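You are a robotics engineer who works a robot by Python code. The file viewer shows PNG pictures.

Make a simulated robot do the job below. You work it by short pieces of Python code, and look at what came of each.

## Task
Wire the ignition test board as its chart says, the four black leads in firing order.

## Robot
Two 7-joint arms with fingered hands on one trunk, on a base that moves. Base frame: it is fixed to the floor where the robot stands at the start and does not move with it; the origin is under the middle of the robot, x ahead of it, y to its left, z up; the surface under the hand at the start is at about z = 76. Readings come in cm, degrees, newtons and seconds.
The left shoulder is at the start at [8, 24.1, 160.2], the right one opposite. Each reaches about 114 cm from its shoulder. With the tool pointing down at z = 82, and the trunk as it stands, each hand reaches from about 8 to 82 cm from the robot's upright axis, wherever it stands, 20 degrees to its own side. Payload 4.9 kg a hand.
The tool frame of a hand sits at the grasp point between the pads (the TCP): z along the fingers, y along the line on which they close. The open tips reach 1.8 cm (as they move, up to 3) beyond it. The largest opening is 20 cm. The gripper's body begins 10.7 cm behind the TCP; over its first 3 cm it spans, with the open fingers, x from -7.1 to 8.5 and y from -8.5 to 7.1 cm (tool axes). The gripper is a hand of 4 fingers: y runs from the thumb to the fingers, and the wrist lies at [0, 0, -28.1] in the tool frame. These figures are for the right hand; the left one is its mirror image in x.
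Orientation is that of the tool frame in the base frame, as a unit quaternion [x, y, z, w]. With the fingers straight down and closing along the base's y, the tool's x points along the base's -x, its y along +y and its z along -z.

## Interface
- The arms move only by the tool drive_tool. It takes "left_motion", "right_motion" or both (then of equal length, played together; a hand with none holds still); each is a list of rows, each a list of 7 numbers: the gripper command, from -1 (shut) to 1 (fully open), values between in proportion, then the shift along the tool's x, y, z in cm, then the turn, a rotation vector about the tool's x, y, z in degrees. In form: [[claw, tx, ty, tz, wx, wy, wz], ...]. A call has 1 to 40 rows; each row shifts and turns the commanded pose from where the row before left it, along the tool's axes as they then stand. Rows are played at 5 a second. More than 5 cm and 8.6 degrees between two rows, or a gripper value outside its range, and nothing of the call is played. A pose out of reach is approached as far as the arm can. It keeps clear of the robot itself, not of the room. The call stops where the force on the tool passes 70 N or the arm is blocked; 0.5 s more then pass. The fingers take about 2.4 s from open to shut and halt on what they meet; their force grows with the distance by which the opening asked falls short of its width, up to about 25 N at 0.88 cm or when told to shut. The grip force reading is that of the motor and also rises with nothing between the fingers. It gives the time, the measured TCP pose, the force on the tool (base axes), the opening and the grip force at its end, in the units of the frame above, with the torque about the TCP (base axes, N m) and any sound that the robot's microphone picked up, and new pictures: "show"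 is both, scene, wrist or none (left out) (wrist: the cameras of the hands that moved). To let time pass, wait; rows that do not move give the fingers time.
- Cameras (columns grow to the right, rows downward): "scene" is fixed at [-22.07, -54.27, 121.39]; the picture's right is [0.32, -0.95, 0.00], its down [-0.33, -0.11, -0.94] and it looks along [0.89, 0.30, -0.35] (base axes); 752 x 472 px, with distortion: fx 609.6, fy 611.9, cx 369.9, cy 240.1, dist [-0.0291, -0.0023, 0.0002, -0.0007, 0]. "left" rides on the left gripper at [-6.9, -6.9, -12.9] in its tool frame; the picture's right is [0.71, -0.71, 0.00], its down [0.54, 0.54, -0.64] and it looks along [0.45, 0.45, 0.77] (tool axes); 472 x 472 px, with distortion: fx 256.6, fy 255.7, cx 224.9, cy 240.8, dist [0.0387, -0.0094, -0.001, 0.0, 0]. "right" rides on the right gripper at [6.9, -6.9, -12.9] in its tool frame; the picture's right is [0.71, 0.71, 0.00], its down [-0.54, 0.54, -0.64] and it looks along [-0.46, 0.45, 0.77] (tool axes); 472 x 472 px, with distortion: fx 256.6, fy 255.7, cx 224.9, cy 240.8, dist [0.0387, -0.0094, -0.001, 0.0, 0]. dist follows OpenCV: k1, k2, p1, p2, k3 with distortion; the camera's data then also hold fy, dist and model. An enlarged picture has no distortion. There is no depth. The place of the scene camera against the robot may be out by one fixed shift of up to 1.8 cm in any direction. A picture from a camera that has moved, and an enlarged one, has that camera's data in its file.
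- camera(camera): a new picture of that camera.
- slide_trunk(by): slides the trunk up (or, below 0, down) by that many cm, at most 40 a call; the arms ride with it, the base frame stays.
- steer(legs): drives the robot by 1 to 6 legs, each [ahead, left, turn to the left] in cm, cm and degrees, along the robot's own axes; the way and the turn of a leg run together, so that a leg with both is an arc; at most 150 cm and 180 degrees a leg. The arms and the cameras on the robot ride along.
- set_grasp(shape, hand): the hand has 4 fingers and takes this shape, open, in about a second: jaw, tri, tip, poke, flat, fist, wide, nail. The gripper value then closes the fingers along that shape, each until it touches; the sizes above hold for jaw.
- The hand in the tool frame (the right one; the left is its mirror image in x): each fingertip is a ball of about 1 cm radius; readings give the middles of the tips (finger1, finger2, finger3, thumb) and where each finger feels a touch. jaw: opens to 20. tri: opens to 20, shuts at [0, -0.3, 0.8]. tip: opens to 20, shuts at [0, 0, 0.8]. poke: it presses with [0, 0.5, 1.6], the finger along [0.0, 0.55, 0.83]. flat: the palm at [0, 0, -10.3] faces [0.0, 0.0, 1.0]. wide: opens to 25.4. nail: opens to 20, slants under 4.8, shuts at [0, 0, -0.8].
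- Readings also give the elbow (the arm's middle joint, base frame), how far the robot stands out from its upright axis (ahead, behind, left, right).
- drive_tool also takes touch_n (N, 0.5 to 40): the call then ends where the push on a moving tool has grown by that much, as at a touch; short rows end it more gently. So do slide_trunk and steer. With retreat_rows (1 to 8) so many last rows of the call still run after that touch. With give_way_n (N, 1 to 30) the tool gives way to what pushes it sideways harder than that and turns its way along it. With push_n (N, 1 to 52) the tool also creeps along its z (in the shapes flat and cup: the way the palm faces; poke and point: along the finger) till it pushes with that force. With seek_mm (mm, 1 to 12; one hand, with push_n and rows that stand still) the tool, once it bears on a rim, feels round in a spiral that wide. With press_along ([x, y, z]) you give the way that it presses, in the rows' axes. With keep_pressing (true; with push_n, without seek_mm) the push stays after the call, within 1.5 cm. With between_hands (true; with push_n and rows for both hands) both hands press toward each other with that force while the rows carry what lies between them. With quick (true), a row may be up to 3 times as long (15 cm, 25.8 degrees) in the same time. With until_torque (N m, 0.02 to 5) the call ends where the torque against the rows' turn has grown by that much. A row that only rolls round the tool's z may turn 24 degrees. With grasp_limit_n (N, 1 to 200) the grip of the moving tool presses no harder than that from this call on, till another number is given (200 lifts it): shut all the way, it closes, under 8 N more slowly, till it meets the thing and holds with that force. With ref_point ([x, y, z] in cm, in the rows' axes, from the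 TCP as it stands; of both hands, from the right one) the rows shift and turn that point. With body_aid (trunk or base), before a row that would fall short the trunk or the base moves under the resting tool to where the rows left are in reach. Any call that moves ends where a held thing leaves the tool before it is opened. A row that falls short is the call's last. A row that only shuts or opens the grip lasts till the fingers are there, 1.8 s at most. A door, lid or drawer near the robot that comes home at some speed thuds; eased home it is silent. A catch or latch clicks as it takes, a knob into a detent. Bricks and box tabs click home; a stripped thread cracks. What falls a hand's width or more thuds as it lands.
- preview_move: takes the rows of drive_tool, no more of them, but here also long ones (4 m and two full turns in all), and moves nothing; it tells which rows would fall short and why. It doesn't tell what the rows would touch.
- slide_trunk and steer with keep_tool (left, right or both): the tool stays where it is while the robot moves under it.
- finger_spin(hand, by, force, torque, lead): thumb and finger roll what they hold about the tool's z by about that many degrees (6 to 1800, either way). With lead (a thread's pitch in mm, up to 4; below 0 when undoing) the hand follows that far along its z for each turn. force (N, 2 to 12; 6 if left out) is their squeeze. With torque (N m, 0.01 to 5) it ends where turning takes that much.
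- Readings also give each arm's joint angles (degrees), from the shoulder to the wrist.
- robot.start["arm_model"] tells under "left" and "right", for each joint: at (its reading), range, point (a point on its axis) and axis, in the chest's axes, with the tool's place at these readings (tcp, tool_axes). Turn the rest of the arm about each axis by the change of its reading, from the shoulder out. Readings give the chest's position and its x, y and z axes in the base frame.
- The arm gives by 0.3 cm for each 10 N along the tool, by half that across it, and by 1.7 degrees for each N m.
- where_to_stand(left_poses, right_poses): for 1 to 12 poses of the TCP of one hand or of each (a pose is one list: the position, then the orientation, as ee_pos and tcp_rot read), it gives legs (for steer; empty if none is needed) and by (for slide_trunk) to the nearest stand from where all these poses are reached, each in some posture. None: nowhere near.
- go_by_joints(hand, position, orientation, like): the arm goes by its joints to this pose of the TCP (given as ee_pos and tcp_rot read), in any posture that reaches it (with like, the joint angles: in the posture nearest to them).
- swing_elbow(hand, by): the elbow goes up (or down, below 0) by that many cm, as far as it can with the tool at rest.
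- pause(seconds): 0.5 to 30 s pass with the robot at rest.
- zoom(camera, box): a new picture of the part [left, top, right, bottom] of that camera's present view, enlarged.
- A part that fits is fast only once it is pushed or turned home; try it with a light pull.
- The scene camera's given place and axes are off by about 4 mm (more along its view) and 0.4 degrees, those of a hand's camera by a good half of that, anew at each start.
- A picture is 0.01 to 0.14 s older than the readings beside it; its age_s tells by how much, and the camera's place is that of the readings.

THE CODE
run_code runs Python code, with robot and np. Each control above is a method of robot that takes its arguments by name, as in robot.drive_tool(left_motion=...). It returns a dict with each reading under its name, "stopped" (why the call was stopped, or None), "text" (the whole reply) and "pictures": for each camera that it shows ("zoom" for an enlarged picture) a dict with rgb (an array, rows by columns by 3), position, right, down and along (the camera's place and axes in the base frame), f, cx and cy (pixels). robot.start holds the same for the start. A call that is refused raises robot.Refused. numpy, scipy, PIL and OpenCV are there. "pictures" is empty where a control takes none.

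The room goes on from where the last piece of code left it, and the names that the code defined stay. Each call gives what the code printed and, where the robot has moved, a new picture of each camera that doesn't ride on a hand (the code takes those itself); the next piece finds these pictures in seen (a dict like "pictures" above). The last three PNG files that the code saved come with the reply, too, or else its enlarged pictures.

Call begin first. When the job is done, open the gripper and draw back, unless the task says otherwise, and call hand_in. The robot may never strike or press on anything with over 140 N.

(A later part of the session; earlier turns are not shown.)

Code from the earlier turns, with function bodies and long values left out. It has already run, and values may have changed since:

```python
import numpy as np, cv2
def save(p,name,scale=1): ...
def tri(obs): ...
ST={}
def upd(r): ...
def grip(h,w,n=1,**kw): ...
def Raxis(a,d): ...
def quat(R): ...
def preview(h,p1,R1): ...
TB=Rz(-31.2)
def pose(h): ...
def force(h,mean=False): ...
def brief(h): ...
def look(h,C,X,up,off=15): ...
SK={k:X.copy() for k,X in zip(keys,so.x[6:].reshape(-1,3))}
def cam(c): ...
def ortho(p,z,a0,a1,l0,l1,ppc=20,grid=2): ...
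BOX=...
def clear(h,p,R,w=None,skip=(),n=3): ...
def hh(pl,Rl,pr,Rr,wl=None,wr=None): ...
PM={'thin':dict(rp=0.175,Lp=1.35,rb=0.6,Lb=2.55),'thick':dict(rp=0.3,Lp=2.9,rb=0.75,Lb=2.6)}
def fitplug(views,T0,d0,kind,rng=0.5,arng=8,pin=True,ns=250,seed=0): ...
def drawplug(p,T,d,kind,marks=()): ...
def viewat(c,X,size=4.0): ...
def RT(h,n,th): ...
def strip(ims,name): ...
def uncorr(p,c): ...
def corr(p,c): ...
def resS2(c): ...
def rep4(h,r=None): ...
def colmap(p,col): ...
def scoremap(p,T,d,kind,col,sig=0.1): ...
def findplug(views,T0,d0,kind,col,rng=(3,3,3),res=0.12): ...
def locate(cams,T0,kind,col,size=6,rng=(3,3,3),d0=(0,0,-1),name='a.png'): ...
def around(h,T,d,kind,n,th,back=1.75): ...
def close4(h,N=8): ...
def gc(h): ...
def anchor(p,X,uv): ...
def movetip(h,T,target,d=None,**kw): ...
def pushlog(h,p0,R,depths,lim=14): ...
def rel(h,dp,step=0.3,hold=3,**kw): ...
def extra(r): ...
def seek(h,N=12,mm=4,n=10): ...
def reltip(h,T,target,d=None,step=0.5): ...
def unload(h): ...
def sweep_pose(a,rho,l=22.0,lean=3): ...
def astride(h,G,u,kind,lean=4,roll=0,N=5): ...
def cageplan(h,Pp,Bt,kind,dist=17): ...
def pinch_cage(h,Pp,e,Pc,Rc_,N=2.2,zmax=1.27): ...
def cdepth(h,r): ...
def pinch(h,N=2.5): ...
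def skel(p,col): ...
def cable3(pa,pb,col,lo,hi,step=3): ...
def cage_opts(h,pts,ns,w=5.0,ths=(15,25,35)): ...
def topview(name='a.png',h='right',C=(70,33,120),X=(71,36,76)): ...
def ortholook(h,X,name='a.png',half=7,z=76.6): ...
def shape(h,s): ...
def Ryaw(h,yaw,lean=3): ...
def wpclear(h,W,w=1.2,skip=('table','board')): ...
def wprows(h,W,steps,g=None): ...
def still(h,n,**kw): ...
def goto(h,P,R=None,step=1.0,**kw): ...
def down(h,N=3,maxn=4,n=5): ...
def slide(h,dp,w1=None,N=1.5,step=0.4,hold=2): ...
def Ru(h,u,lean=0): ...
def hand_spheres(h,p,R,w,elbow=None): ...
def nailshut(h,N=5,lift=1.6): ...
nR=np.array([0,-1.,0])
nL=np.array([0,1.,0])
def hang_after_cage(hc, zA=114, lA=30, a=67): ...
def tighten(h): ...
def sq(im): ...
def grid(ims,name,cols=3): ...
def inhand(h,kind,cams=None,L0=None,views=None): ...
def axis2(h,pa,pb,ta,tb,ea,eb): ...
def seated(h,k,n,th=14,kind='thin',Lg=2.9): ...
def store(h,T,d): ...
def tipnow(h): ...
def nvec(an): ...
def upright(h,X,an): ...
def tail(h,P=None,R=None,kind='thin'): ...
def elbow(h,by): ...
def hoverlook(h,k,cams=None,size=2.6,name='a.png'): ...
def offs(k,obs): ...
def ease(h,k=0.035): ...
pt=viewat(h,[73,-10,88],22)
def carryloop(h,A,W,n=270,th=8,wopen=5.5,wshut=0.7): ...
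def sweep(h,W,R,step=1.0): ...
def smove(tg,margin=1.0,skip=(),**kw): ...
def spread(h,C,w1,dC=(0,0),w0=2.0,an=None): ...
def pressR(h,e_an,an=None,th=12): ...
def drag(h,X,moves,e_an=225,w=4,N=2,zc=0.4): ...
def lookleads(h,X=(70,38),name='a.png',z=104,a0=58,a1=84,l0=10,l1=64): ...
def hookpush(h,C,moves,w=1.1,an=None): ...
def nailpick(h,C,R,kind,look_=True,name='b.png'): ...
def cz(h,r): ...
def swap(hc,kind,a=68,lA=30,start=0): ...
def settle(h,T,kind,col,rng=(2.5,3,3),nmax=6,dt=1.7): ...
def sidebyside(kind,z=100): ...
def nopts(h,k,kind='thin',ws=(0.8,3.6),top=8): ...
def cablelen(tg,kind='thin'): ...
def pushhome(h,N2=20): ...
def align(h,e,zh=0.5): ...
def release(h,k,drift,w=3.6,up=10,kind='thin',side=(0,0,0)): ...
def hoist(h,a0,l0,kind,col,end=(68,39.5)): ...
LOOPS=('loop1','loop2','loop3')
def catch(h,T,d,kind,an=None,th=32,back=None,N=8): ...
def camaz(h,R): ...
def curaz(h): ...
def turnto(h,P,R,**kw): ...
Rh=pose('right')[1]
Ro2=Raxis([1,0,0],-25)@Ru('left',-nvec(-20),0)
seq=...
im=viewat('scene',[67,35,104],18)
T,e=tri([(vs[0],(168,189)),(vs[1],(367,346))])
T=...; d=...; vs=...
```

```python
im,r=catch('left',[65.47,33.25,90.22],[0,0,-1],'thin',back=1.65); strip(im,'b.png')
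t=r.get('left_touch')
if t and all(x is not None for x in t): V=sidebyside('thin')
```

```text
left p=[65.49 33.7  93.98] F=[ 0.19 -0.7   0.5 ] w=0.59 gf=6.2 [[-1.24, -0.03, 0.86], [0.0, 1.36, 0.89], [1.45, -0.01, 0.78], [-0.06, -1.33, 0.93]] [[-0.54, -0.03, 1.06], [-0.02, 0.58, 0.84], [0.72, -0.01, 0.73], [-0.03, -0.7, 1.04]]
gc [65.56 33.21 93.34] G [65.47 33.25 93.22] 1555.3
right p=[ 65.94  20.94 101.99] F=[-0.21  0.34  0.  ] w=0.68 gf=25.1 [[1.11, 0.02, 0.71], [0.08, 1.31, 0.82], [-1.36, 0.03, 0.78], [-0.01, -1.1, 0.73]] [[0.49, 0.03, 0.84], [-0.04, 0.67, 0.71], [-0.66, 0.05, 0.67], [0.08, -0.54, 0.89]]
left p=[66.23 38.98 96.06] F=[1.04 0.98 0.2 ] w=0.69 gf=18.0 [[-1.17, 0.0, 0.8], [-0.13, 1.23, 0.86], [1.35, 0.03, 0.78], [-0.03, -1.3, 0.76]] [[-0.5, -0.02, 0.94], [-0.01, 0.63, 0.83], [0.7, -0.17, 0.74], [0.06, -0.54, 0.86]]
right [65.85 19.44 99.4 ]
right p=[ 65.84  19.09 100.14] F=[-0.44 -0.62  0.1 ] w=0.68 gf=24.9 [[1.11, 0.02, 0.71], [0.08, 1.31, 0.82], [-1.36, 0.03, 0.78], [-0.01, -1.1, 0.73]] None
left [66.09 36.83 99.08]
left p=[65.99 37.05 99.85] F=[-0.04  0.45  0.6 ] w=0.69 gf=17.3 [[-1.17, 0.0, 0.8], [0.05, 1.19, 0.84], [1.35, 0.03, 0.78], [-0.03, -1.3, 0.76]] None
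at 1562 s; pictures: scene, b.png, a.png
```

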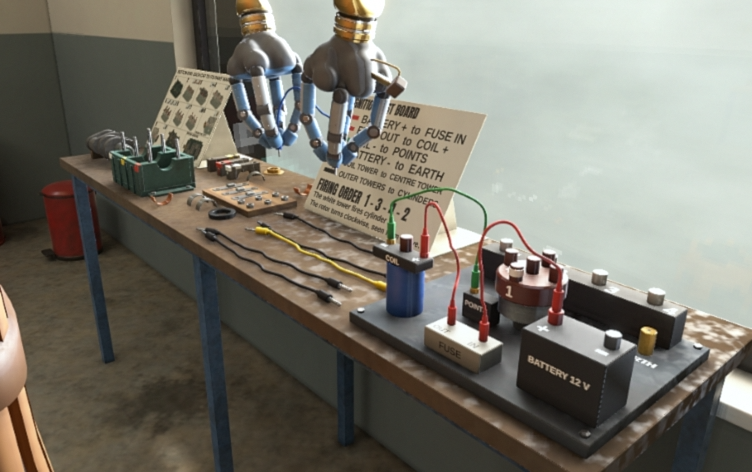

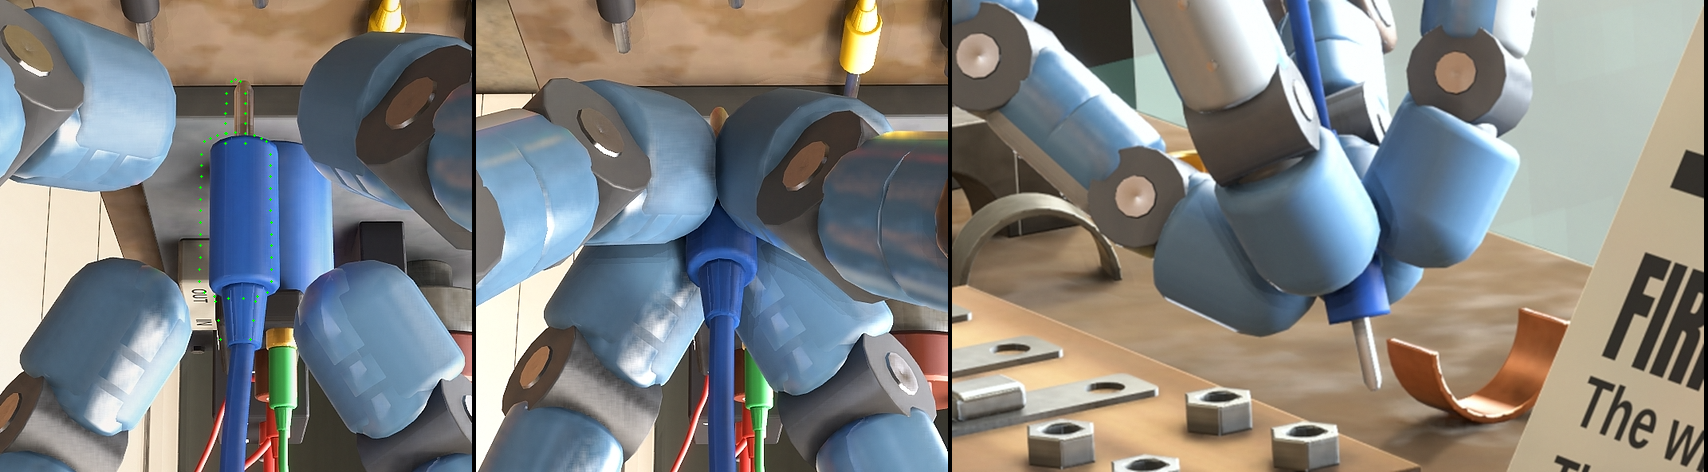

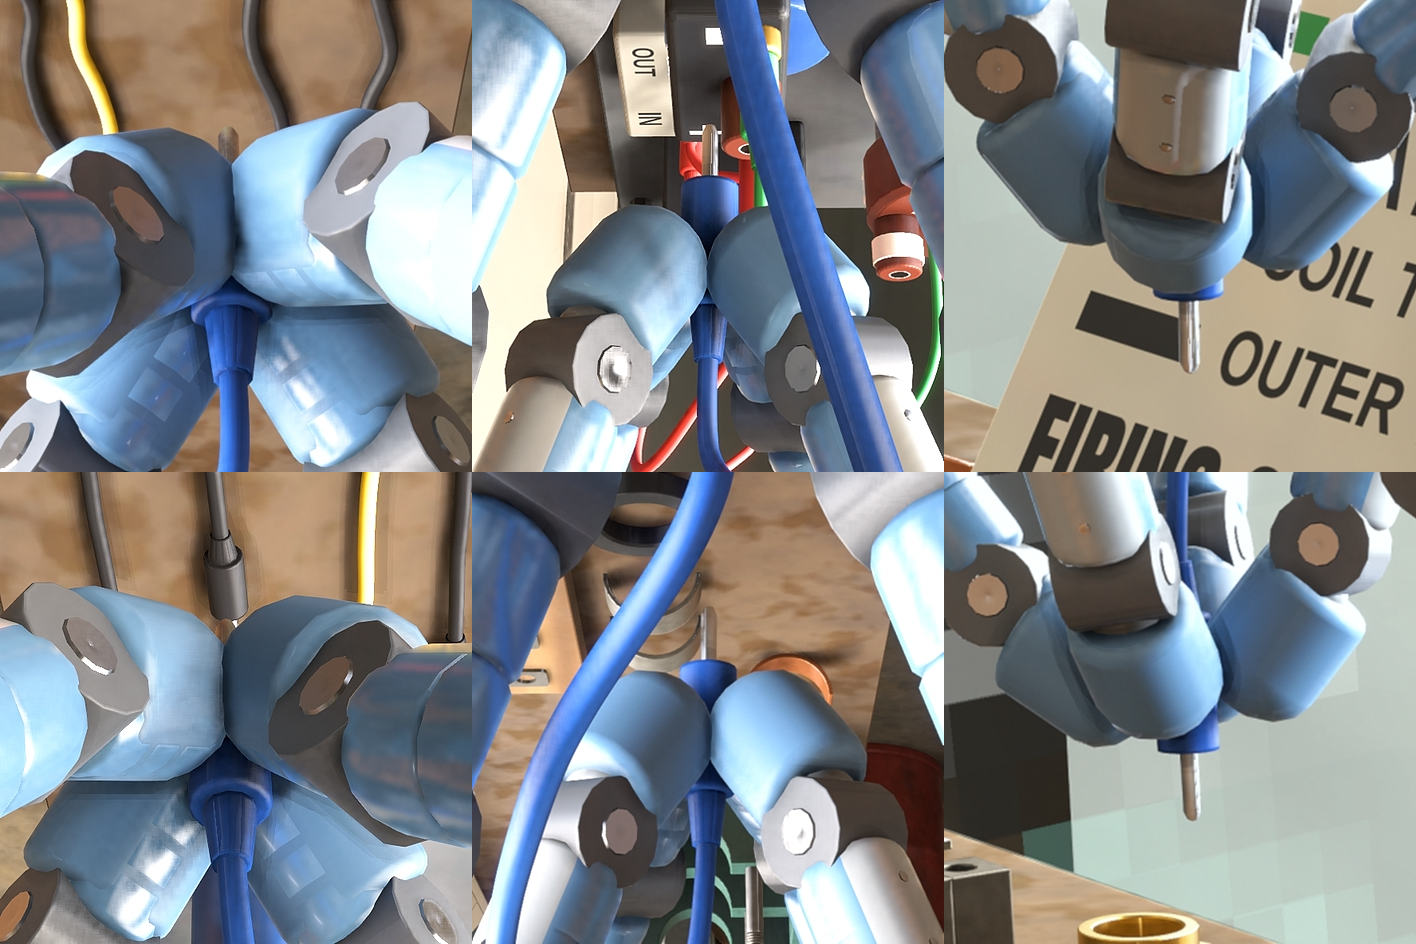

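```python
TR,dR=axis2('right',V['right'][0],V['right'][1],(229,131),(237,128),(233,370),(237,356))
TL,dL=axis2('left',V['left'][0],V['left'][1],(229,148),(236,138),(232,389),(232,369))
print(tri([(V['left'][1],(236,138)),(V['left'][2],(387,347))]),tri([(V['right'][1],(237,128)),(V['right'][2],(385,372))]))
store('right',TR,dR); store('left',TL,dL)
def nopts(h,k,kind='thin',ws=(0.8,3.6),top=10,ans=range(0,360,10)):
    out=[]
    for an in ans:
        P,R=upright(h,np.array(SK[k])-[0,0,PM[kind]['Lp']],an)
        c=[clear(h,P+[0,0,0.5*i],R,w,skip=(k,)+tuple(b for b in BOX if b.startswith('loop')),n=1)[0] for i,w in enumerate(ws)]
        lp=min(v for v,kk in clear(h,P,R,ws[1],n=99) if kk.startswith('loop'))
        out.append((an,c,lp))
    for o in sorted(sorted(out,key=lambda o:-min(o[1][0][0],o[1][1][0]))[:top]): print(h,k,o)
nopts('left','bat-',top=14); nopts('right','earth',top=14)
def reach(h,P,R):
    q=[[float(x) for x in TB@np.array(P)]+quat(TB@R)]; r=robot.where_to_stand(**{h+'_poses':q}); return r.get('legs'),r.get('by')
for h,k,an in(('left','bat-',90),('left','bat-',120),('left','bat-',180),('left','earth',120),('right','earth',220),('right','bat-',230)):
    print(h,k,an,reach(h,*upright(h,np.array(SK[k])-[0,0,1.5],an)))
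```

```text
right tip [65.88 19.53 96.06] [0.05 0.05] tail [ 65.87  19.52 100.82] [0.03 0.03] len 4.76 d [ 0.  0. -1.] tip-gc [ 0.03  0.09 -3.34]
left tip [66.03 36.59 95.99] [0.04 0.04] tail [ 66.09  36.75 100.79] [0.07 0.07] len 4.8 d [-0.01 -0.03 -1.  ] tip-gc [-0.06 -0.24 -3.09]
(array([66.06, 36.65, 95.99]), array([0.03, 0.03])) (array([65.87, 19.34, 96.03]), array([0.07, 0.07]))
right TIP [ 0.37 -0.44  4.06] AX [ 0.17 -0.18  0.97]
left TIP [-0.32 -0.39  3.86] AX [-0.16 -0.14  0.98]
left bat- (0, [(2.13, 'battery'), (2.42, 'battery')], 0.93)
left bat- (10, [(2.13, 'battery'), (2.41, 'battery')], 1.45)
left bat- (20, [(2.13, 'battery'), (2.27, 'plug_bat+')], 1.75)
left bat- (80, [(2.13, 'battery'), (2.24, 'plug_bat+')], -1.45)
left bat- (90, [(2.13, 'battery'), (2.41, 'battery')], -0.79)
left bat- (100, [(2.13, 'battery'), (2.24, 'plug_bat+')], 0.32)
left bat- (160, [(2.13, 'battery'), (2.38, 'plug_bat+')], -0.5)
left bat- (170, [(2.13, 'battery'), (2.41, 'battery')], 0.35)
left bat- (180, [(2.13, 'battery'), (2.46, 'battery')], 1.48)
left bat- (190, [(2.13, 'battery'), (2.46, 'battery')], 1.22)
left bat- (200, [(2.13, 'battery'), (2.46, 'battery')], 0.65)
left bat- (210, [(2.13, 'battery'), (2.44, 'plug_bat+')], 0.35)
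left bat- (220, [(2.13, 'battery'), (2.35, 'plug_bat+')], 0.36)
left bat- (230, [(2.13, 'battery'), (2.46, 'battery')], 0.51)
right earth (110, [(-0.49, 'block'), (-0.5, 'block')], 5.78)
right earth (140, [(-0.49, 'block'), (-0.0, 'block')], 2.33)
right earth (150, [(-0.42, 'block'), (-0.0, 'block')], 0.94)
right earth (160, [(-0.32, 'block'), (-0.0, 'block')], -0.09)
right earth (170, [(-0.19, 'block'), (-0.0, 'block')], -0.15)
right earth (180, [(-0.03, 'block'), (-0.02, 'block')], 1.84)
right earth (190, [(-0.18, 'block'), (-0.02, 'block')], 4.24)
right earth (200, [(-0.3, 'block'), (-0.02, 'block')], 5.65)
right earth (210, [(-0.39, 'block'), (-0.02, 'block')], 6.23)
right earth (220, [(-0.45, 'block'), (-0.02, 'block')], 6.74)
right earth (230, [(-0.48, 'block'), (-0.02, 'block')], 7.31)
right earth (240, [(-0.47, 'block'), (-0.02, 'block')], 8.09)
right earth (250, [(-0.43, 'block'), (-0.09, 'block')], 8.66)
right earth (260, [(-0.36, 'block'), (-0.5, 'block')], 9.26)
left bat- 90 ([[7.5, -7.5, 0.0]], -10.0)
left bat- 120 ([[0.0, -7.5, 0.0]], -10.0)
left bat- 180 ([[7.5, -7.5, 0.0]], -10.0)
left earth 120 ([[15.0, -15.0, 0.0]], -10.0)
right earth 220 ([], -10.0)
right bat- 230 ([], 0.0)
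at 1562 s; pictures: scene
```

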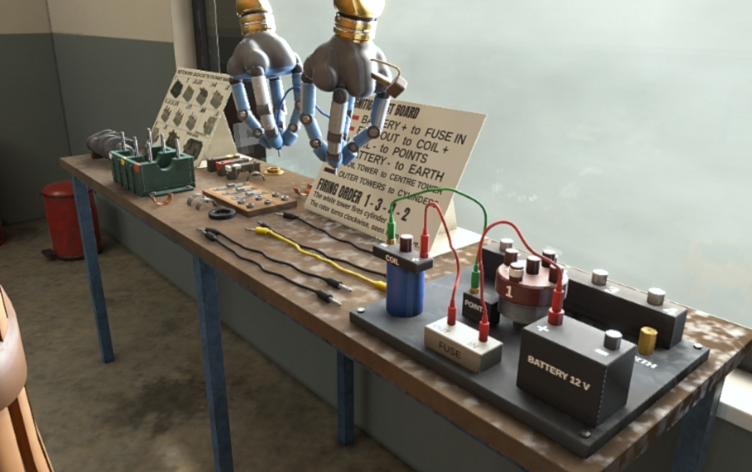

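```python
print(BOX['block']); print({k:ST[k] for k in ST if not k.startswith(('left','right'))})
def stand(L,Rr):
    f=lambda Q:[[float(x) for x in TB@np.array(P)]+quat(TB@R) for P,R in Q]
    r=robot.where_to_stand(left_poses=f(L),right_poses=f(Rr)); print(r['text'][:300]); return r
L=[upright('left',np.array(SK['bat-'])-[0,0,1.5],an) for an in(110,)]+[upright('left',[70,-24,103],110)]
Rr=[upright('right',np.array(SK['earth'])-[0,0,1.5],an) for an in(260,190)]+[upright('right',[80,-42,90],280)]
r=stand(L,Rr)
im=ortho(pt,83.3,78,92,-31,-17,50,1); save(im,'a.png')
```

```text
([85.4, -28.3, 77], [89.7, 5.3, 83.3])
{'stopped': None, 'time': 1561.6, 'trunk travel left (down, up)': [-57.3, 26.7], 'robot x, y, heading': [18.16, -1.65, -30.5], 'stands out': [59.5, 30.0, 72.4, 42.3], 'chest position': [18.54, -1.51, 155.38], 'chest axes': [[0.859, -0.512, -0.004], [0.512, 0.859, -0.0018], [0.0044, -0.0005, 1.0]], 'stopped in row 11 (right hand)': "the force on the tool changed by as much as was asked; the commanded pose now lies on the row's line, as far along as the tool got", 'stopped in row 7 (right hand)': "the force on the tool changed by as much as was asked; the commanded pose now lies on the row's line, as far along as the tool got", 'stopped in row 3 (right hand)': 'the held thing left the tool; the commanded pose is now the measured one', 'stopped in row 2 (right hand)': 'the held thing left the tool; the commanded pose is now the measured one', 'heard': 'thud, thud', 'stopped in row 8 (right hand)': 'the held thing left the tool; the commanded pose is now the measured one', 'stopped in row 1 (left hand)': 'the held thing left the tool; the commanded pose is now the measured one', 'the right tool went since the first touch': [0.12, 0.05, -0.7], 'stopped in row 10 (right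 hand)': 'it sank and bears again, or is held from two sides; the commanded pose is now the measured one', 'the left tool went since the first touch': [-0.13, 0.09, -0.5], 'stopped in row 9 (right hand)': 'the held thing left the tool; the commanded pose is now the measured one', 'stopped in row 5 (left hand)': 'the held thing left the tool; the commanded pose is now the measured one', 'stopped in row 6 (right hand)': 'the held thing left the tool; the commanded pose is now the measured one', 'stopped in row 1 (right hand)': 'the held thing left the tool; the commanded pose is now the measured one', 'stopped in row 4 (right hand)': 'the held thing left the tool; the commanded pose is now the measured one', 'stopped in row 5 (right hand)': "the force on the tool changed by as much as was asked; the commanded pose now lies on the row's line, as far along as the tool got", 'stopped in row 10 (left hand)': 'it sank and bears again, or is held from two sides; the commanded pose is now the measured one'}
legs: [[15.0, -7.5, 0.0]]
by: 0.0
at 1562 s; pictures: scene, a.png
```

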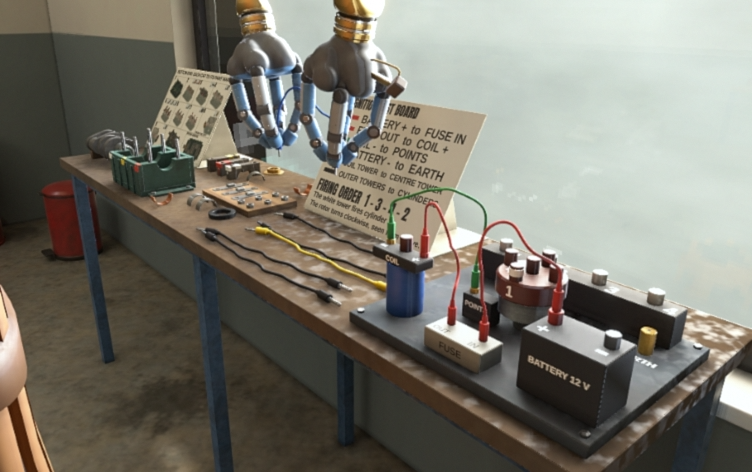

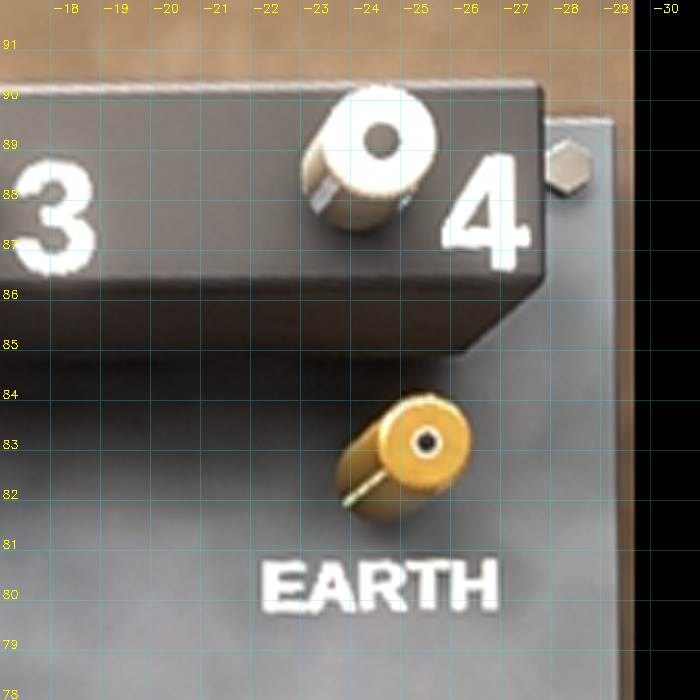

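```python
BOX['block']=([86.3,-28,77],[90.5,5.3,83.3])
smove({'right':([66,16,109],RT('right',nR,14)),'left':([66,34,109],RT('left',nL,14))},step=2,verbose=False)
r=upd(robot.slide_trunk(by=-10,keep_tool='both')); print(r['stopped'],brief('left'),brief('right'),sep='\n')
r=upd(robot.steer(legs=[[3,-10,0]])); print(r['stopped'],ST['robot x, y, heading'],brief('left'),brief('right'),sep='\n')
r=stand(L,Rr)
nopts('right','earth',top=12,ans=range(180,360,15))
```

```text
None
left p=[ 65.94  33.99 109.  ] F=[0.22 0.6  0.  ] w=0.69 gf=17.7 q=[73.6, 81.1, -98.8, 131.4, 84.4, -77.5, -77.7]
right p=[ 66.19  15.65 108.88] F=[ 0.34  0.21 -0.8 ] w=0.64 gf=25.0 q=[26.2, 90.9, -103.4, 122.0, 81.6, -64.0, -37.8]
None
[15.63, -11.48, -31.1]
left p=[ 69.2   23.67 108.95] F=[ 0.05 -0.09 -0.9 ] w=0.69 gf=17.9 q=[73.6, 81.1, -98.9, 131.3, 84.3, -77.4, -77.7]
right p=[ 69.25   5.34 108.87] F=[ 0.7  -0.39  0.6 ] w=0.65 gf=24.2 q=[26.1, 90.8, -103.4, 122.0, 81.6, -64.0, -37.8]
legs: [[7.5, -7.5, 0.0]]
by: 0.0
right earth (180, [(0.85, 'block'), (0.33, 'block')], 1.84)
right earth (195, [(0.62, 'block'), (0.07, 'block')], 5.46)
right earth (210, [(0.44, 'block'), (-0.01, 'block')], 6.23)
right earth (225, [(0.34, 'block'), (-0.02, 'block')], 6.99)
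right earth (240, [(0.33, 'block'), (-0.02, 'block')], 8.09)
right earth (255, [(0.39, 'block'), (0.01, 'block')], 8.94)
right earth (270, [(0.25, 'block'), (-0.22, 'block')], 9.76)
right earth (285, [(-0.16, 'block'), (-0.88, 'block')], 9.45)
right earth (300, [(-0.35, 'block'), (-0.99, 'block')], 9.63)
right earth (315, [(-0.41, 'block'), (-0.99, 'block')], 10.29)
right earth (330, [(-0.41, 'block'), (-0.99, 'block')], 11.3)
right earth (345, [(-0.48, 'c4'), (-0.99, 'block')], 12.52)
at 1567 s; pictures: scene
```

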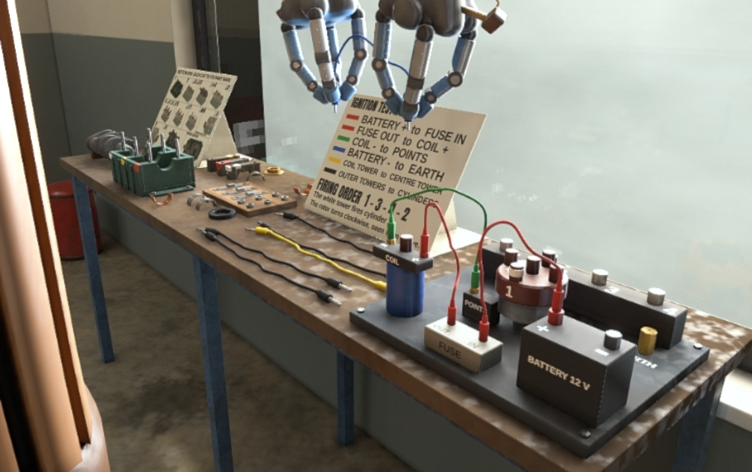

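```python
for nm,h,q in(('L bat',"left",L[0]),('L hov','left',L[1]),('R earth','right',Rr[0]),('R earth190','right',Rr[1]),('R hov','right',Rr[2])): print(nm,reach(h,*q))
S=np.array(SK['bat-'])
tgs=[{'left':upright('left',[71,0,105],95),'right':upright('right',[74,-18,105],275)},
     {'left':upright('left',[70,-24,102],110),'right':upright('right',[79,-39,102],290)},
     {'left':upright('left',S+[0,-1,7],115),'right':upright('right',[79,-43.5,95],295)},
     {'left':upright('left',S+[0,0,1.2],115),'right':upright('right',[79,-42.5,90],295)}]
for tg in tgs: print(cablelen(tg),round(hh(*tg['left'],*tg['right']),1),clear('left',*tg['left'],n=2),clear('right',*tg['right'],n=1))
smove(tgs[0],step=2,verbose=False); smove(tgs[1],step=2)
print(preview('left',*tgs[3]['left'])['text'][:300])
```

```text
L bat ([], 0.0)
L hov ([], 10.0)
R earth ([], 0.0)
R earth190 ([], 0.0)
R hov ([], 0.0)
18.2 11.3 [(7.93, 'loop3'), (9.56, 'loop2')] [(10.68, 'loop1')]
17.5 10.4 [(6.51, 'loop1'), (12.71, 'plug_bat+')] [(19.59, 'loop1')]
17.4 10.1 [(3.49, 'loop1'), (8.23, 'plug_bat+')] [(18.71, 'battery')]
17.4 10.2 [(-0.42, 'loop1'), (3.14, 'bat-')] [(15.29, 'battery')]
left p=[ 69.51 -23.65 105.75] F=[ 0.28 -1.23  1.  ] w=0.62 gf=18.0 q=[7.0, 73.2, -92.1, 107.6, 66.5, -82.7, -14.7] err=0.33cm 0.3deg
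right p=[ 78.93 -39.35 105.85] F=[ 0.52 -0.27  0.5 ] w=0.68 gf=25.1 q=[69.3, 91.5, -106.9, 106.8, 100.6, -69.4, -121.4] err=0.30cm 0.3deg
every row is in reach
left fingertips at the last pose, as now bent (base frame): [[42.5, -59.2, 92.0], [42.2, -60.8, 92.3], [44.1, -61.2, 92.4], [44.2, -59.3, 92.0]]
at 1574 s; pictures: scene
```

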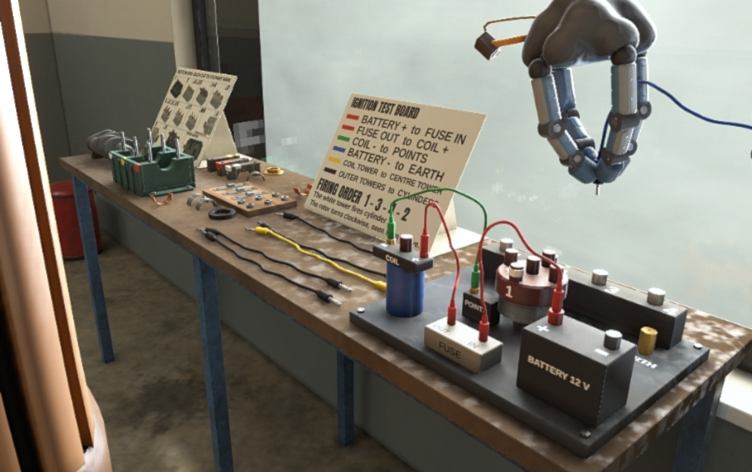

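```python
k='bat-'
smove({'left':upright('left',S+[0,-0.5,7],103),'right':upright('right',[79,-43.5,95],295)},step=1.5,verbose=False)
smove({'left':upright('left',S+[0,0,1.2],103),'right':upright('right',[79,-42.5,90],295)},step=1,hold=3,verbose=False,skip=LOOPS,margin=0.5)
vs=hoverlook('left',k,size=2.2)
```

```text
left hole score 179.1 uv [218.38 195.78] at [ 67.77 -29.15  87.71] tip-hole [ 0.24 -0.1   1.22] tip uv [236.45 271.47]
scene hole score -0.3 uv [343.35 283.18] at [ 67.79 -29.01  87.71] tip-hole [ 0.22 -0.24  1.22] tip uv [386.55 193.91]
right hole score 1.7 uv [233.31 226.46] at [ 67.65 -28.55  87.71] tip-hole [ 0.36 -0.7   1.22] tip uv [239.97 259.12]
at 1580 s; pictures: scene, a.png
```

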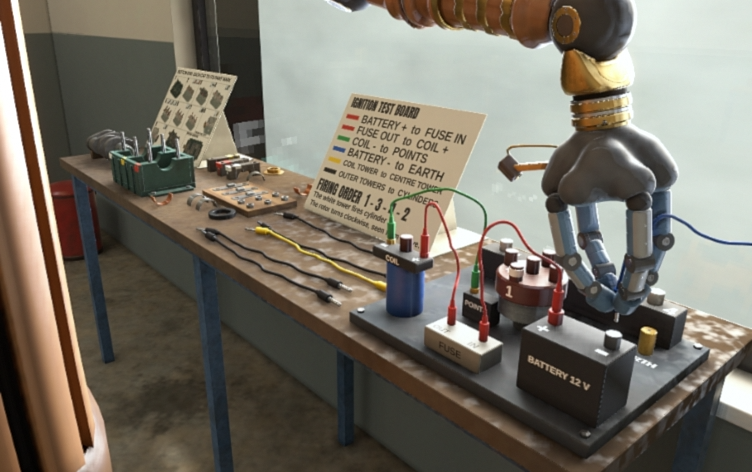

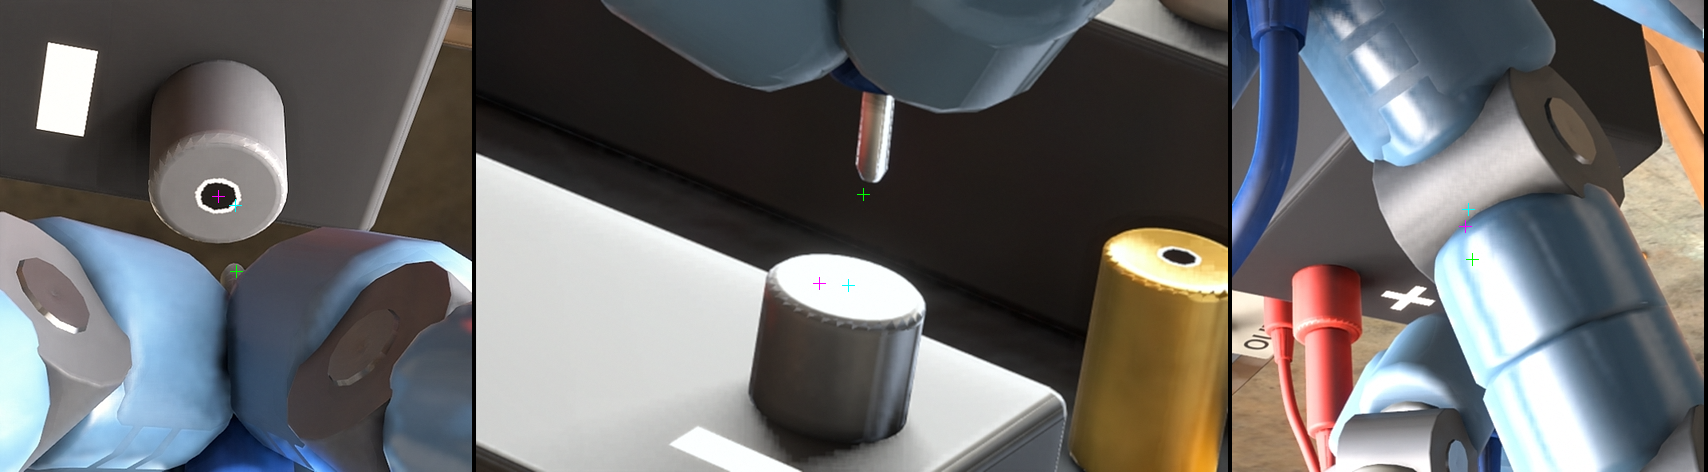

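```python
e=offs(k,[(vs[0],(218,196),(233,268)),(vs[1],(370,287),(396,179))])
align('left',e)
vs=hoverlook('left',k,cams=('left','scene'),size=2,name='b.png')
ok=pushhome('left')
strip([viewat('scene',S+[0,0,1.5],3.5),viewat('left',S+[0,0,1],3.5)],'a.png')
```

```text
tip-socket [0.19 0.02 1.35] [0.04 0.04]
rel [-0.19 -0.02 -0.85] got [-0.14  0.12 -0.93] F [-0.05  0.17 -0.06] 
rel [-0.05 -0.15  0.  ] got [-0.11 -0.25  0.08] F [-0.05  0.45 -0.05] 
left hole score 149.0 uv [234.83 211.38] at [ 67.81 -29.07  87.71] tip-hole [-0.05 -0.31  0.37] tip uv [225.69 250.31]
scene hole score 2.1 uv [311.65 256.49] at [ 67.19 -28.83  87.71] tip-hole [ 0.57 -0.55  0.37] tip uv [384.21 231.2 ]
seek [ 0.03 -0.1  -1.82] [-0.57 -0.23  1.  ] 1589.0 ['the left tool went since the first touch: [-0.04, -0.07, -0.49]', 'stopped in row 10 (left hand): it sank and bears again, or is held from two sides; the commanded pose is now the measured one']
seek [ 0.04  0.06 -0.2 ] [-1.24  2.05 19.2 ] 1591.1 ['heard: snap']
sank 2.02 snap True tip [ 67.89 -29.35  86.07]
left p=[ 67.68 -29.07  89.94] F=[-1.24  2.05 19.2 ] w=0.67 gf=24.1 [[-0.98, 0.15, 0.77], [-0.01, 1.23, 0.73], [1.41, 0.04, 0.79], [0.03, -1.18, 0.71]] [[-0.38, 0.07, 0.83], [0.02, 0.56, 0.69], [0.85, 0.0, 0.68], [0.1, -0.6, 0.73]]
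at 1591 s; pictures: scene, b.png, a.png
```

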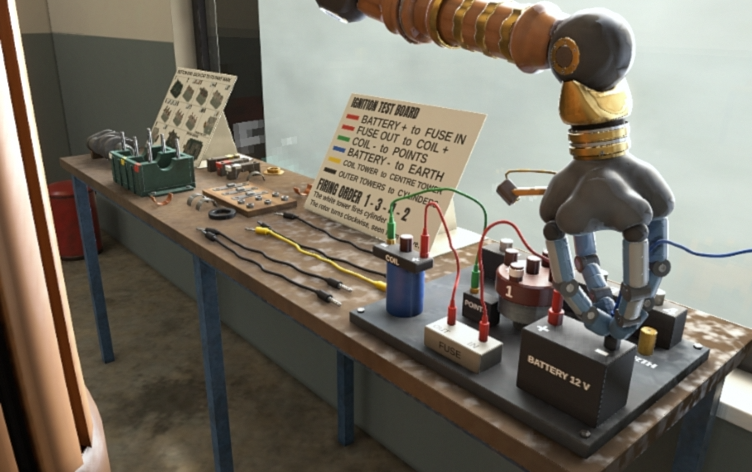

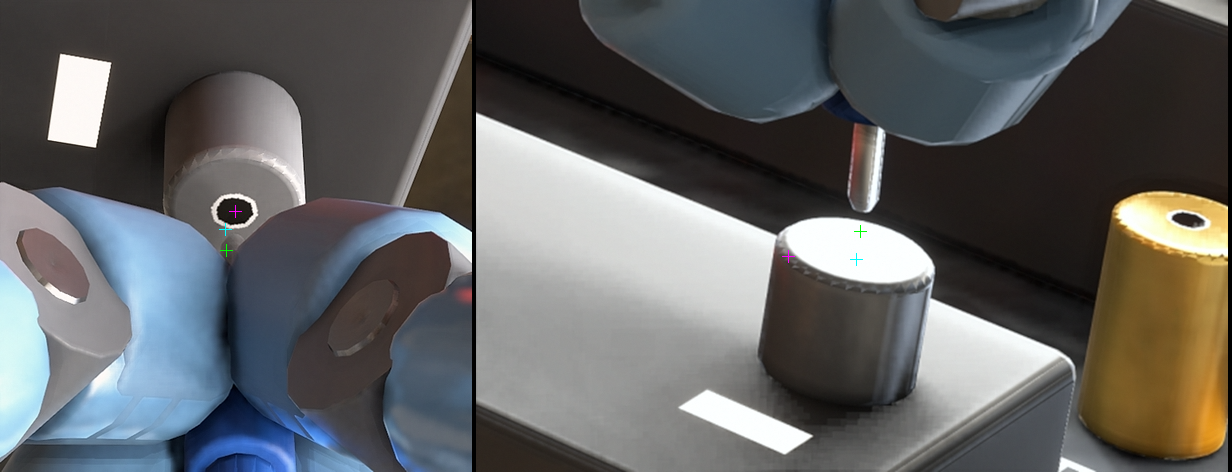

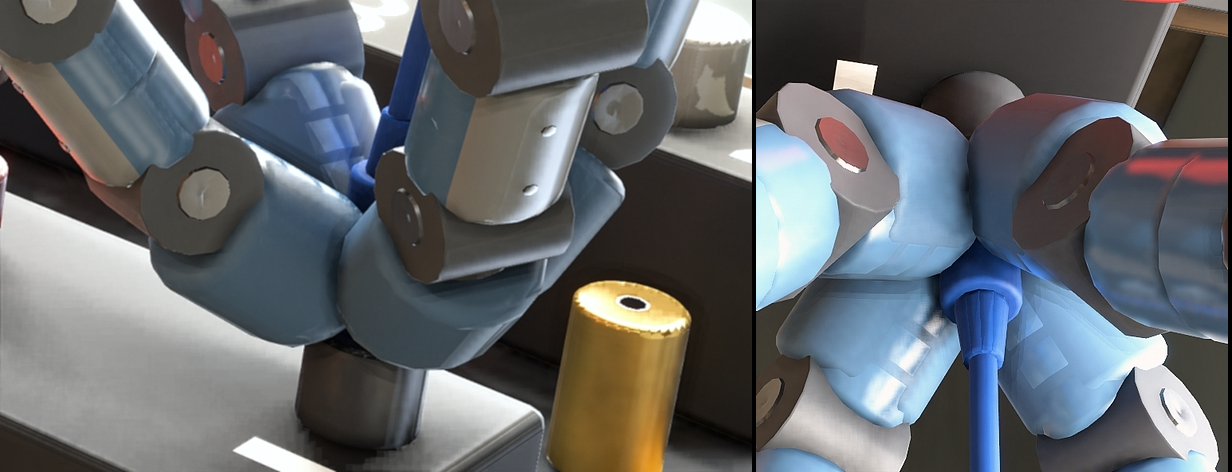

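```python
r=release('left','bat-',[-1,1,0],up=14)
assert not r['stopped']
smove({'left':([70,-20,110],None)},step=2,verbose=False); smove({'left':([74,-2,109],RT('left',nvec(115),18))},step=3,verbose=False)
h='right'; k='earth'; S=np.array(SK[k]); F=np.array(SK['bat-'])+[0,0,3.6]
W=[upright(h,[82,-36,89],285),upright(h,S+[-0.7,-1,6],270),upright(h,S+[-0.1,0,1.2],268)]
for w in W: print(round(np.linalg.norm(tail(h,*w)-F),1),clear(h,*w,0.8))
a=viewat('scene',[76,-28,89],12)
for w in W:
    r=smove({h:w},step=1.2,hold=2,verbose=False,margin=0.3,touch_n=4); print(force(h),r['stopped'])
    if r['stopped']: break
vs=hoverlook(h,k,size=2.2); strip([a,viewat('scene',[76,-28,89],12)],'b.png')
```

```text
rel [0.  0.  0.6] got [0.   0.   0.04] F [-0.34  0.26  6.97] 
rel [0.   0.   0.17] got [-0.01 -0.08 -0.03] F [-0.55 -1.97  2.21] 
rel [0.  0.  0.5] got [0.09 0.01 0.37] F [0.24 0.38 0.2 ] 
left p=[ 66.5  -27.78 104.24] F=[-0.27 -0.52 -0.2 ] w=3.66 gf=0.0 q=[1.2, 71.8, -92.4, 104.5, 65.1, -82.1, -18.8] err=0.24cm 0.0deg
15.9 [(11.16, 'block'), (11.63, 'plug_bat-'), (12.63, 'c4')]
15.3 [(6.35, 'c4'), (6.49, 'block'), (8.14, 'earth')]
16.4 [(1.89, 'block'), (2.46, 'c4'), (3.28, 'earth')]
[-0.21  0.34 -0.4 ] None
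[-1.27  0.75  0.2 ] None
[-0.97 -0.71 -0.3 ] None
right hole score 173.4 uv [211.97 204.06] at [ 83.83 -26.32  81.35] tip-hole [-0.44  0.1   1.12] tip uv [248.49 269.83]
scene hole score 166.3 uv [378.83 273.96] at [ 83.71 -26.38  81.35] tip-hole [-0.32  0.16  1.12] tip uv [369.87 207.05]
left hole score 160.9 uv [236.21 220.76] at [ 83.59 -26.06  81.35] tip-hole [-0.2  -0.16  1.12] tip uv [228.62 246.29]
at 1618 s; pictures: scene, a.png, b.png
```

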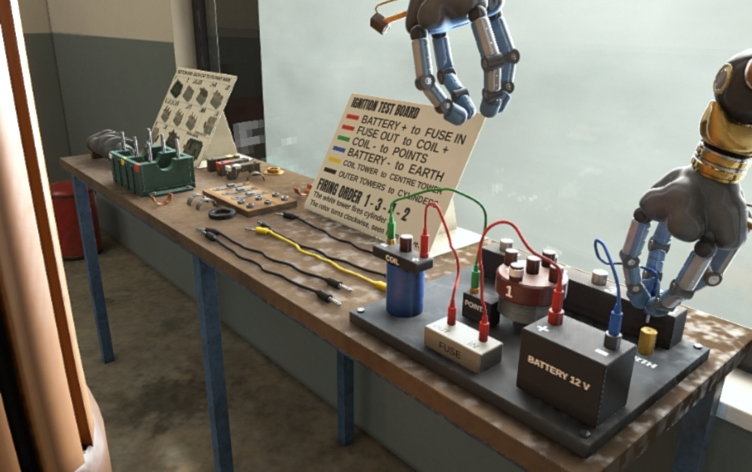

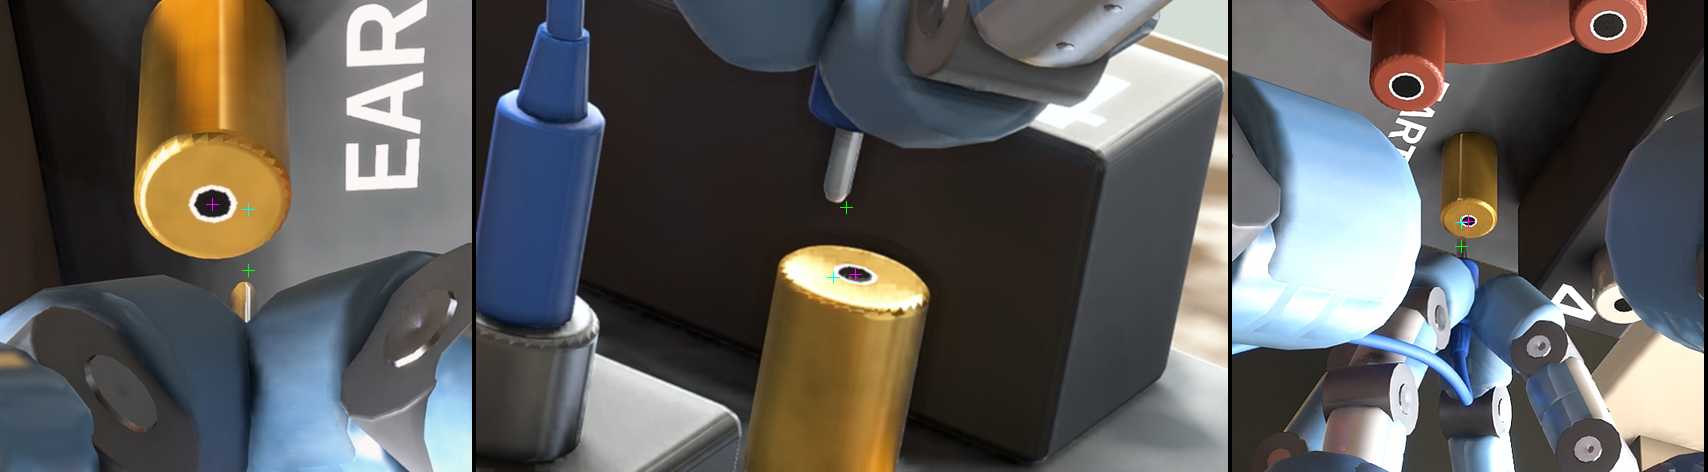

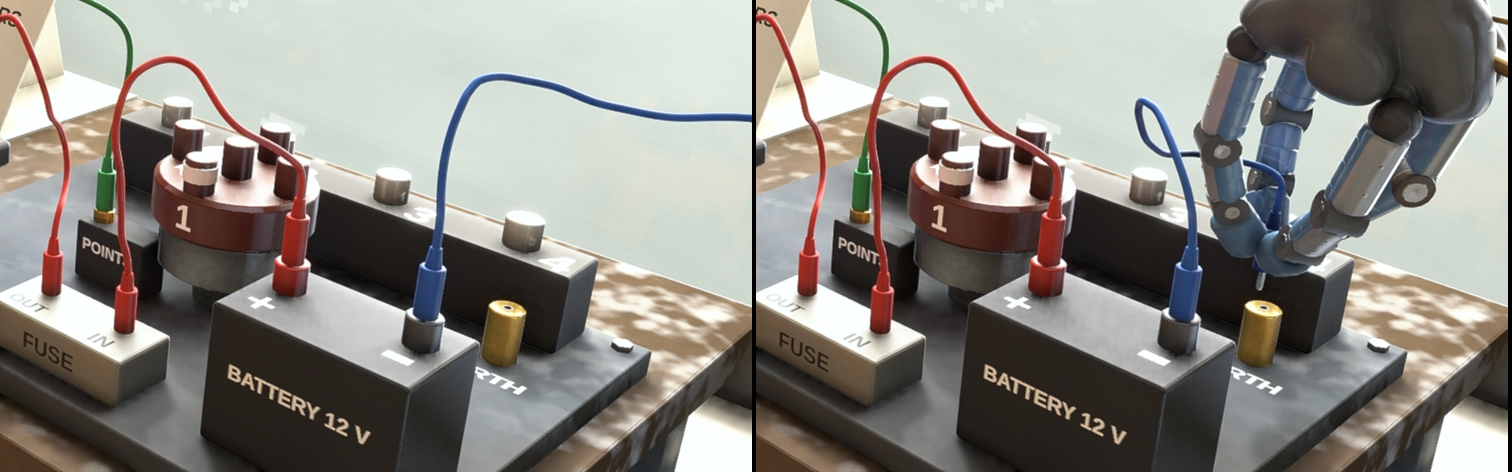

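```python
e=offs(k,[(vs[0],(212,204),(243,287)),(vs[1],(379,274),(360,200)),(vs[2],(236,221),(231,241))])
align('right',e)
vs=hoverlook('right',k,size=2,name='b.png')
ok=pushhome('right')
strip([viewat('scene',S+[0,0,1.5],3.5),viewat('left',S+[0,0,1],3.5)],'a.png')
```

```text
tip-socket [-0.34  0.28  1.22] [0.03 0.04 0.06]
rel [ 0.34 -0.28 -0.72] got [ 0.61 -0.35 -0.65] F [-0.1  -0.38 -0.02] 
rel [-0.28  0.07  0.  ] got [-0.33  0.22 -0.01] F [-0.33 -0.22 -0.18] 
right hole score 182.6 uv [230.42 216.27] at [ 83.79 -26.42  81.35] tip-hole [-0.11  0.06  0.46] tip uv [239.65 245.32]
scene hole score 160.4 uv [374.24 246.04] at [ 83.71 -26.38  81.35] tip-hole [-0.03  0.02  0.46] tip uv [377.05 218.02]
left hole score 149.1 uv [236.23 226.46] at [ 83.59 -26.06  81.35] tip-hole [ 0.09 -0.3   0.46] tip uv [235.12 242.5 ]
seek [ 0.1  -0.1  -2.07] [-1.94  0.11  2.  ] 1626.3 ['the right tool went since the first touch: [0.03, -0.04, -0.57]', 'heard: snap', 'stopped in row 10 (right hand): it sank and bears again, or is held from two sides; the commanded pose is now the measured one']
sank 2.07 snap True tip [ 83.76 -26.46  79.74]
right p=[ 83.74 -26.87  83.82] F=[-1.94  0.11  2.  ] w=0.62 gf=24.9 [[1.11, 0.02, 0.71], [0.08, 1.31, 0.82], [-1.39, -0.15, 0.84], [0.07, -1.09, 0.74]] [[0.38, 0.07, 0.79], [-0.04, 0.68, 0.84], [-0.82, -0.06, 0.71], [-0.09, -0.45, 0.79]]
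at 1626 s; pictures: scene, b.png, a.png
```

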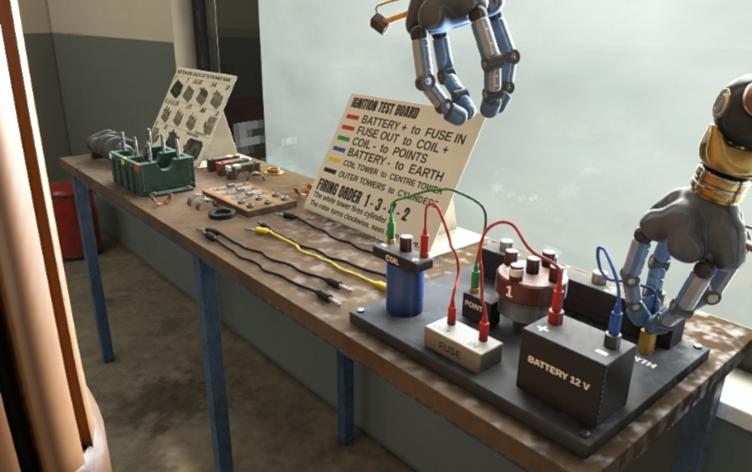

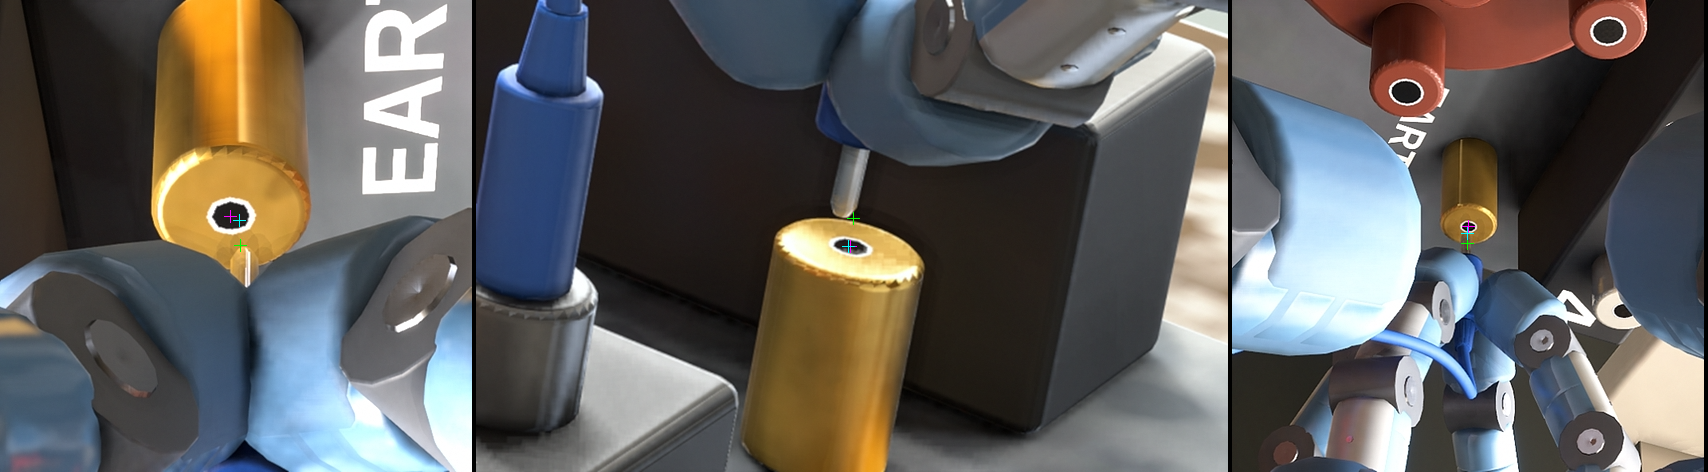

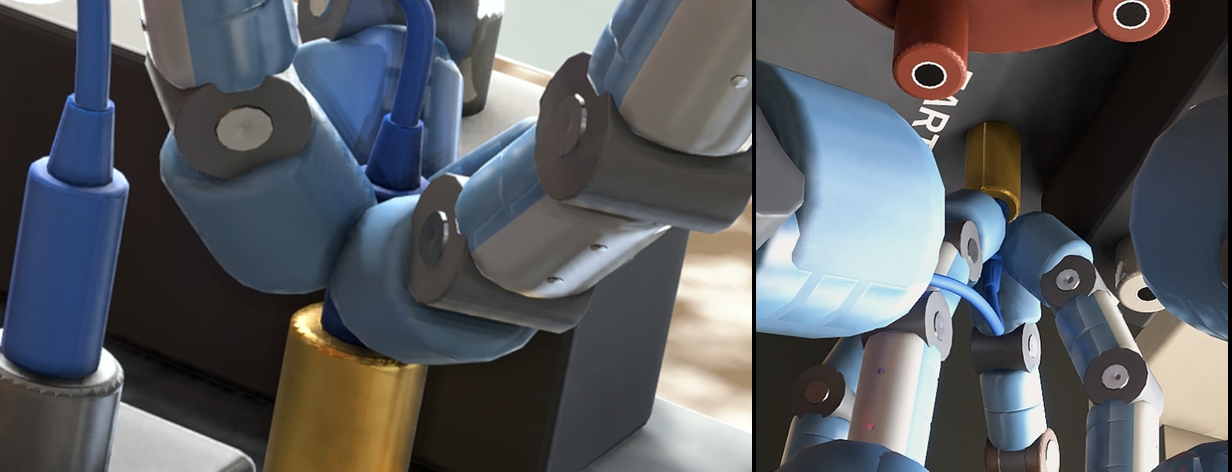

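```python
r=release('right','earth',[-0.5,-4,0],w=2.4,up=12,side=np.array([-0.15,0,0]))
assert not r['stopped']
p,R=pose('right'); smove({'right':(p+[-4,-3,12],R)},step=2.5,verbose=False)
smove({'left':([70,25,110],RT('left',nvec(100),14))},step=3,verbose=False)
def boardtop(name='a.png',h='right',C=(75,-15,130),z=90):
    grip(h,20,n=3); p,R=look(h,C,(C[0],C[1]+(2 if h=='right' else -2),85),[0,-1,0] if h=='right' else [0,1,0]); turnto(h,p,R,hold=2)
    pt=cam(h); pz=viewat(h,[75,-11,88],26); save(ortho(pz,z,57,93,-36,12,26,2),name); return pz
pt=boardtop(); save(viewat('scene',[74,-11,88],15),'b.png',1.6)
```

```text
rel [-0.15  0.    0.5 ] got [-0.03  0.09  0.48] F [ 0.02 -0.81  0.9 ] 
right p=[ 82.96 -30.82  96.37] F=[ 0.   0.  -0.6] w=3.6 gf=0.0 q=[60.8, 81.9, -110.8, 102.7, 87.5, -62.0, -91.2] err=0.29cm 0.1deg
at 1648 s; pictures: scene, a.png, b.png
```

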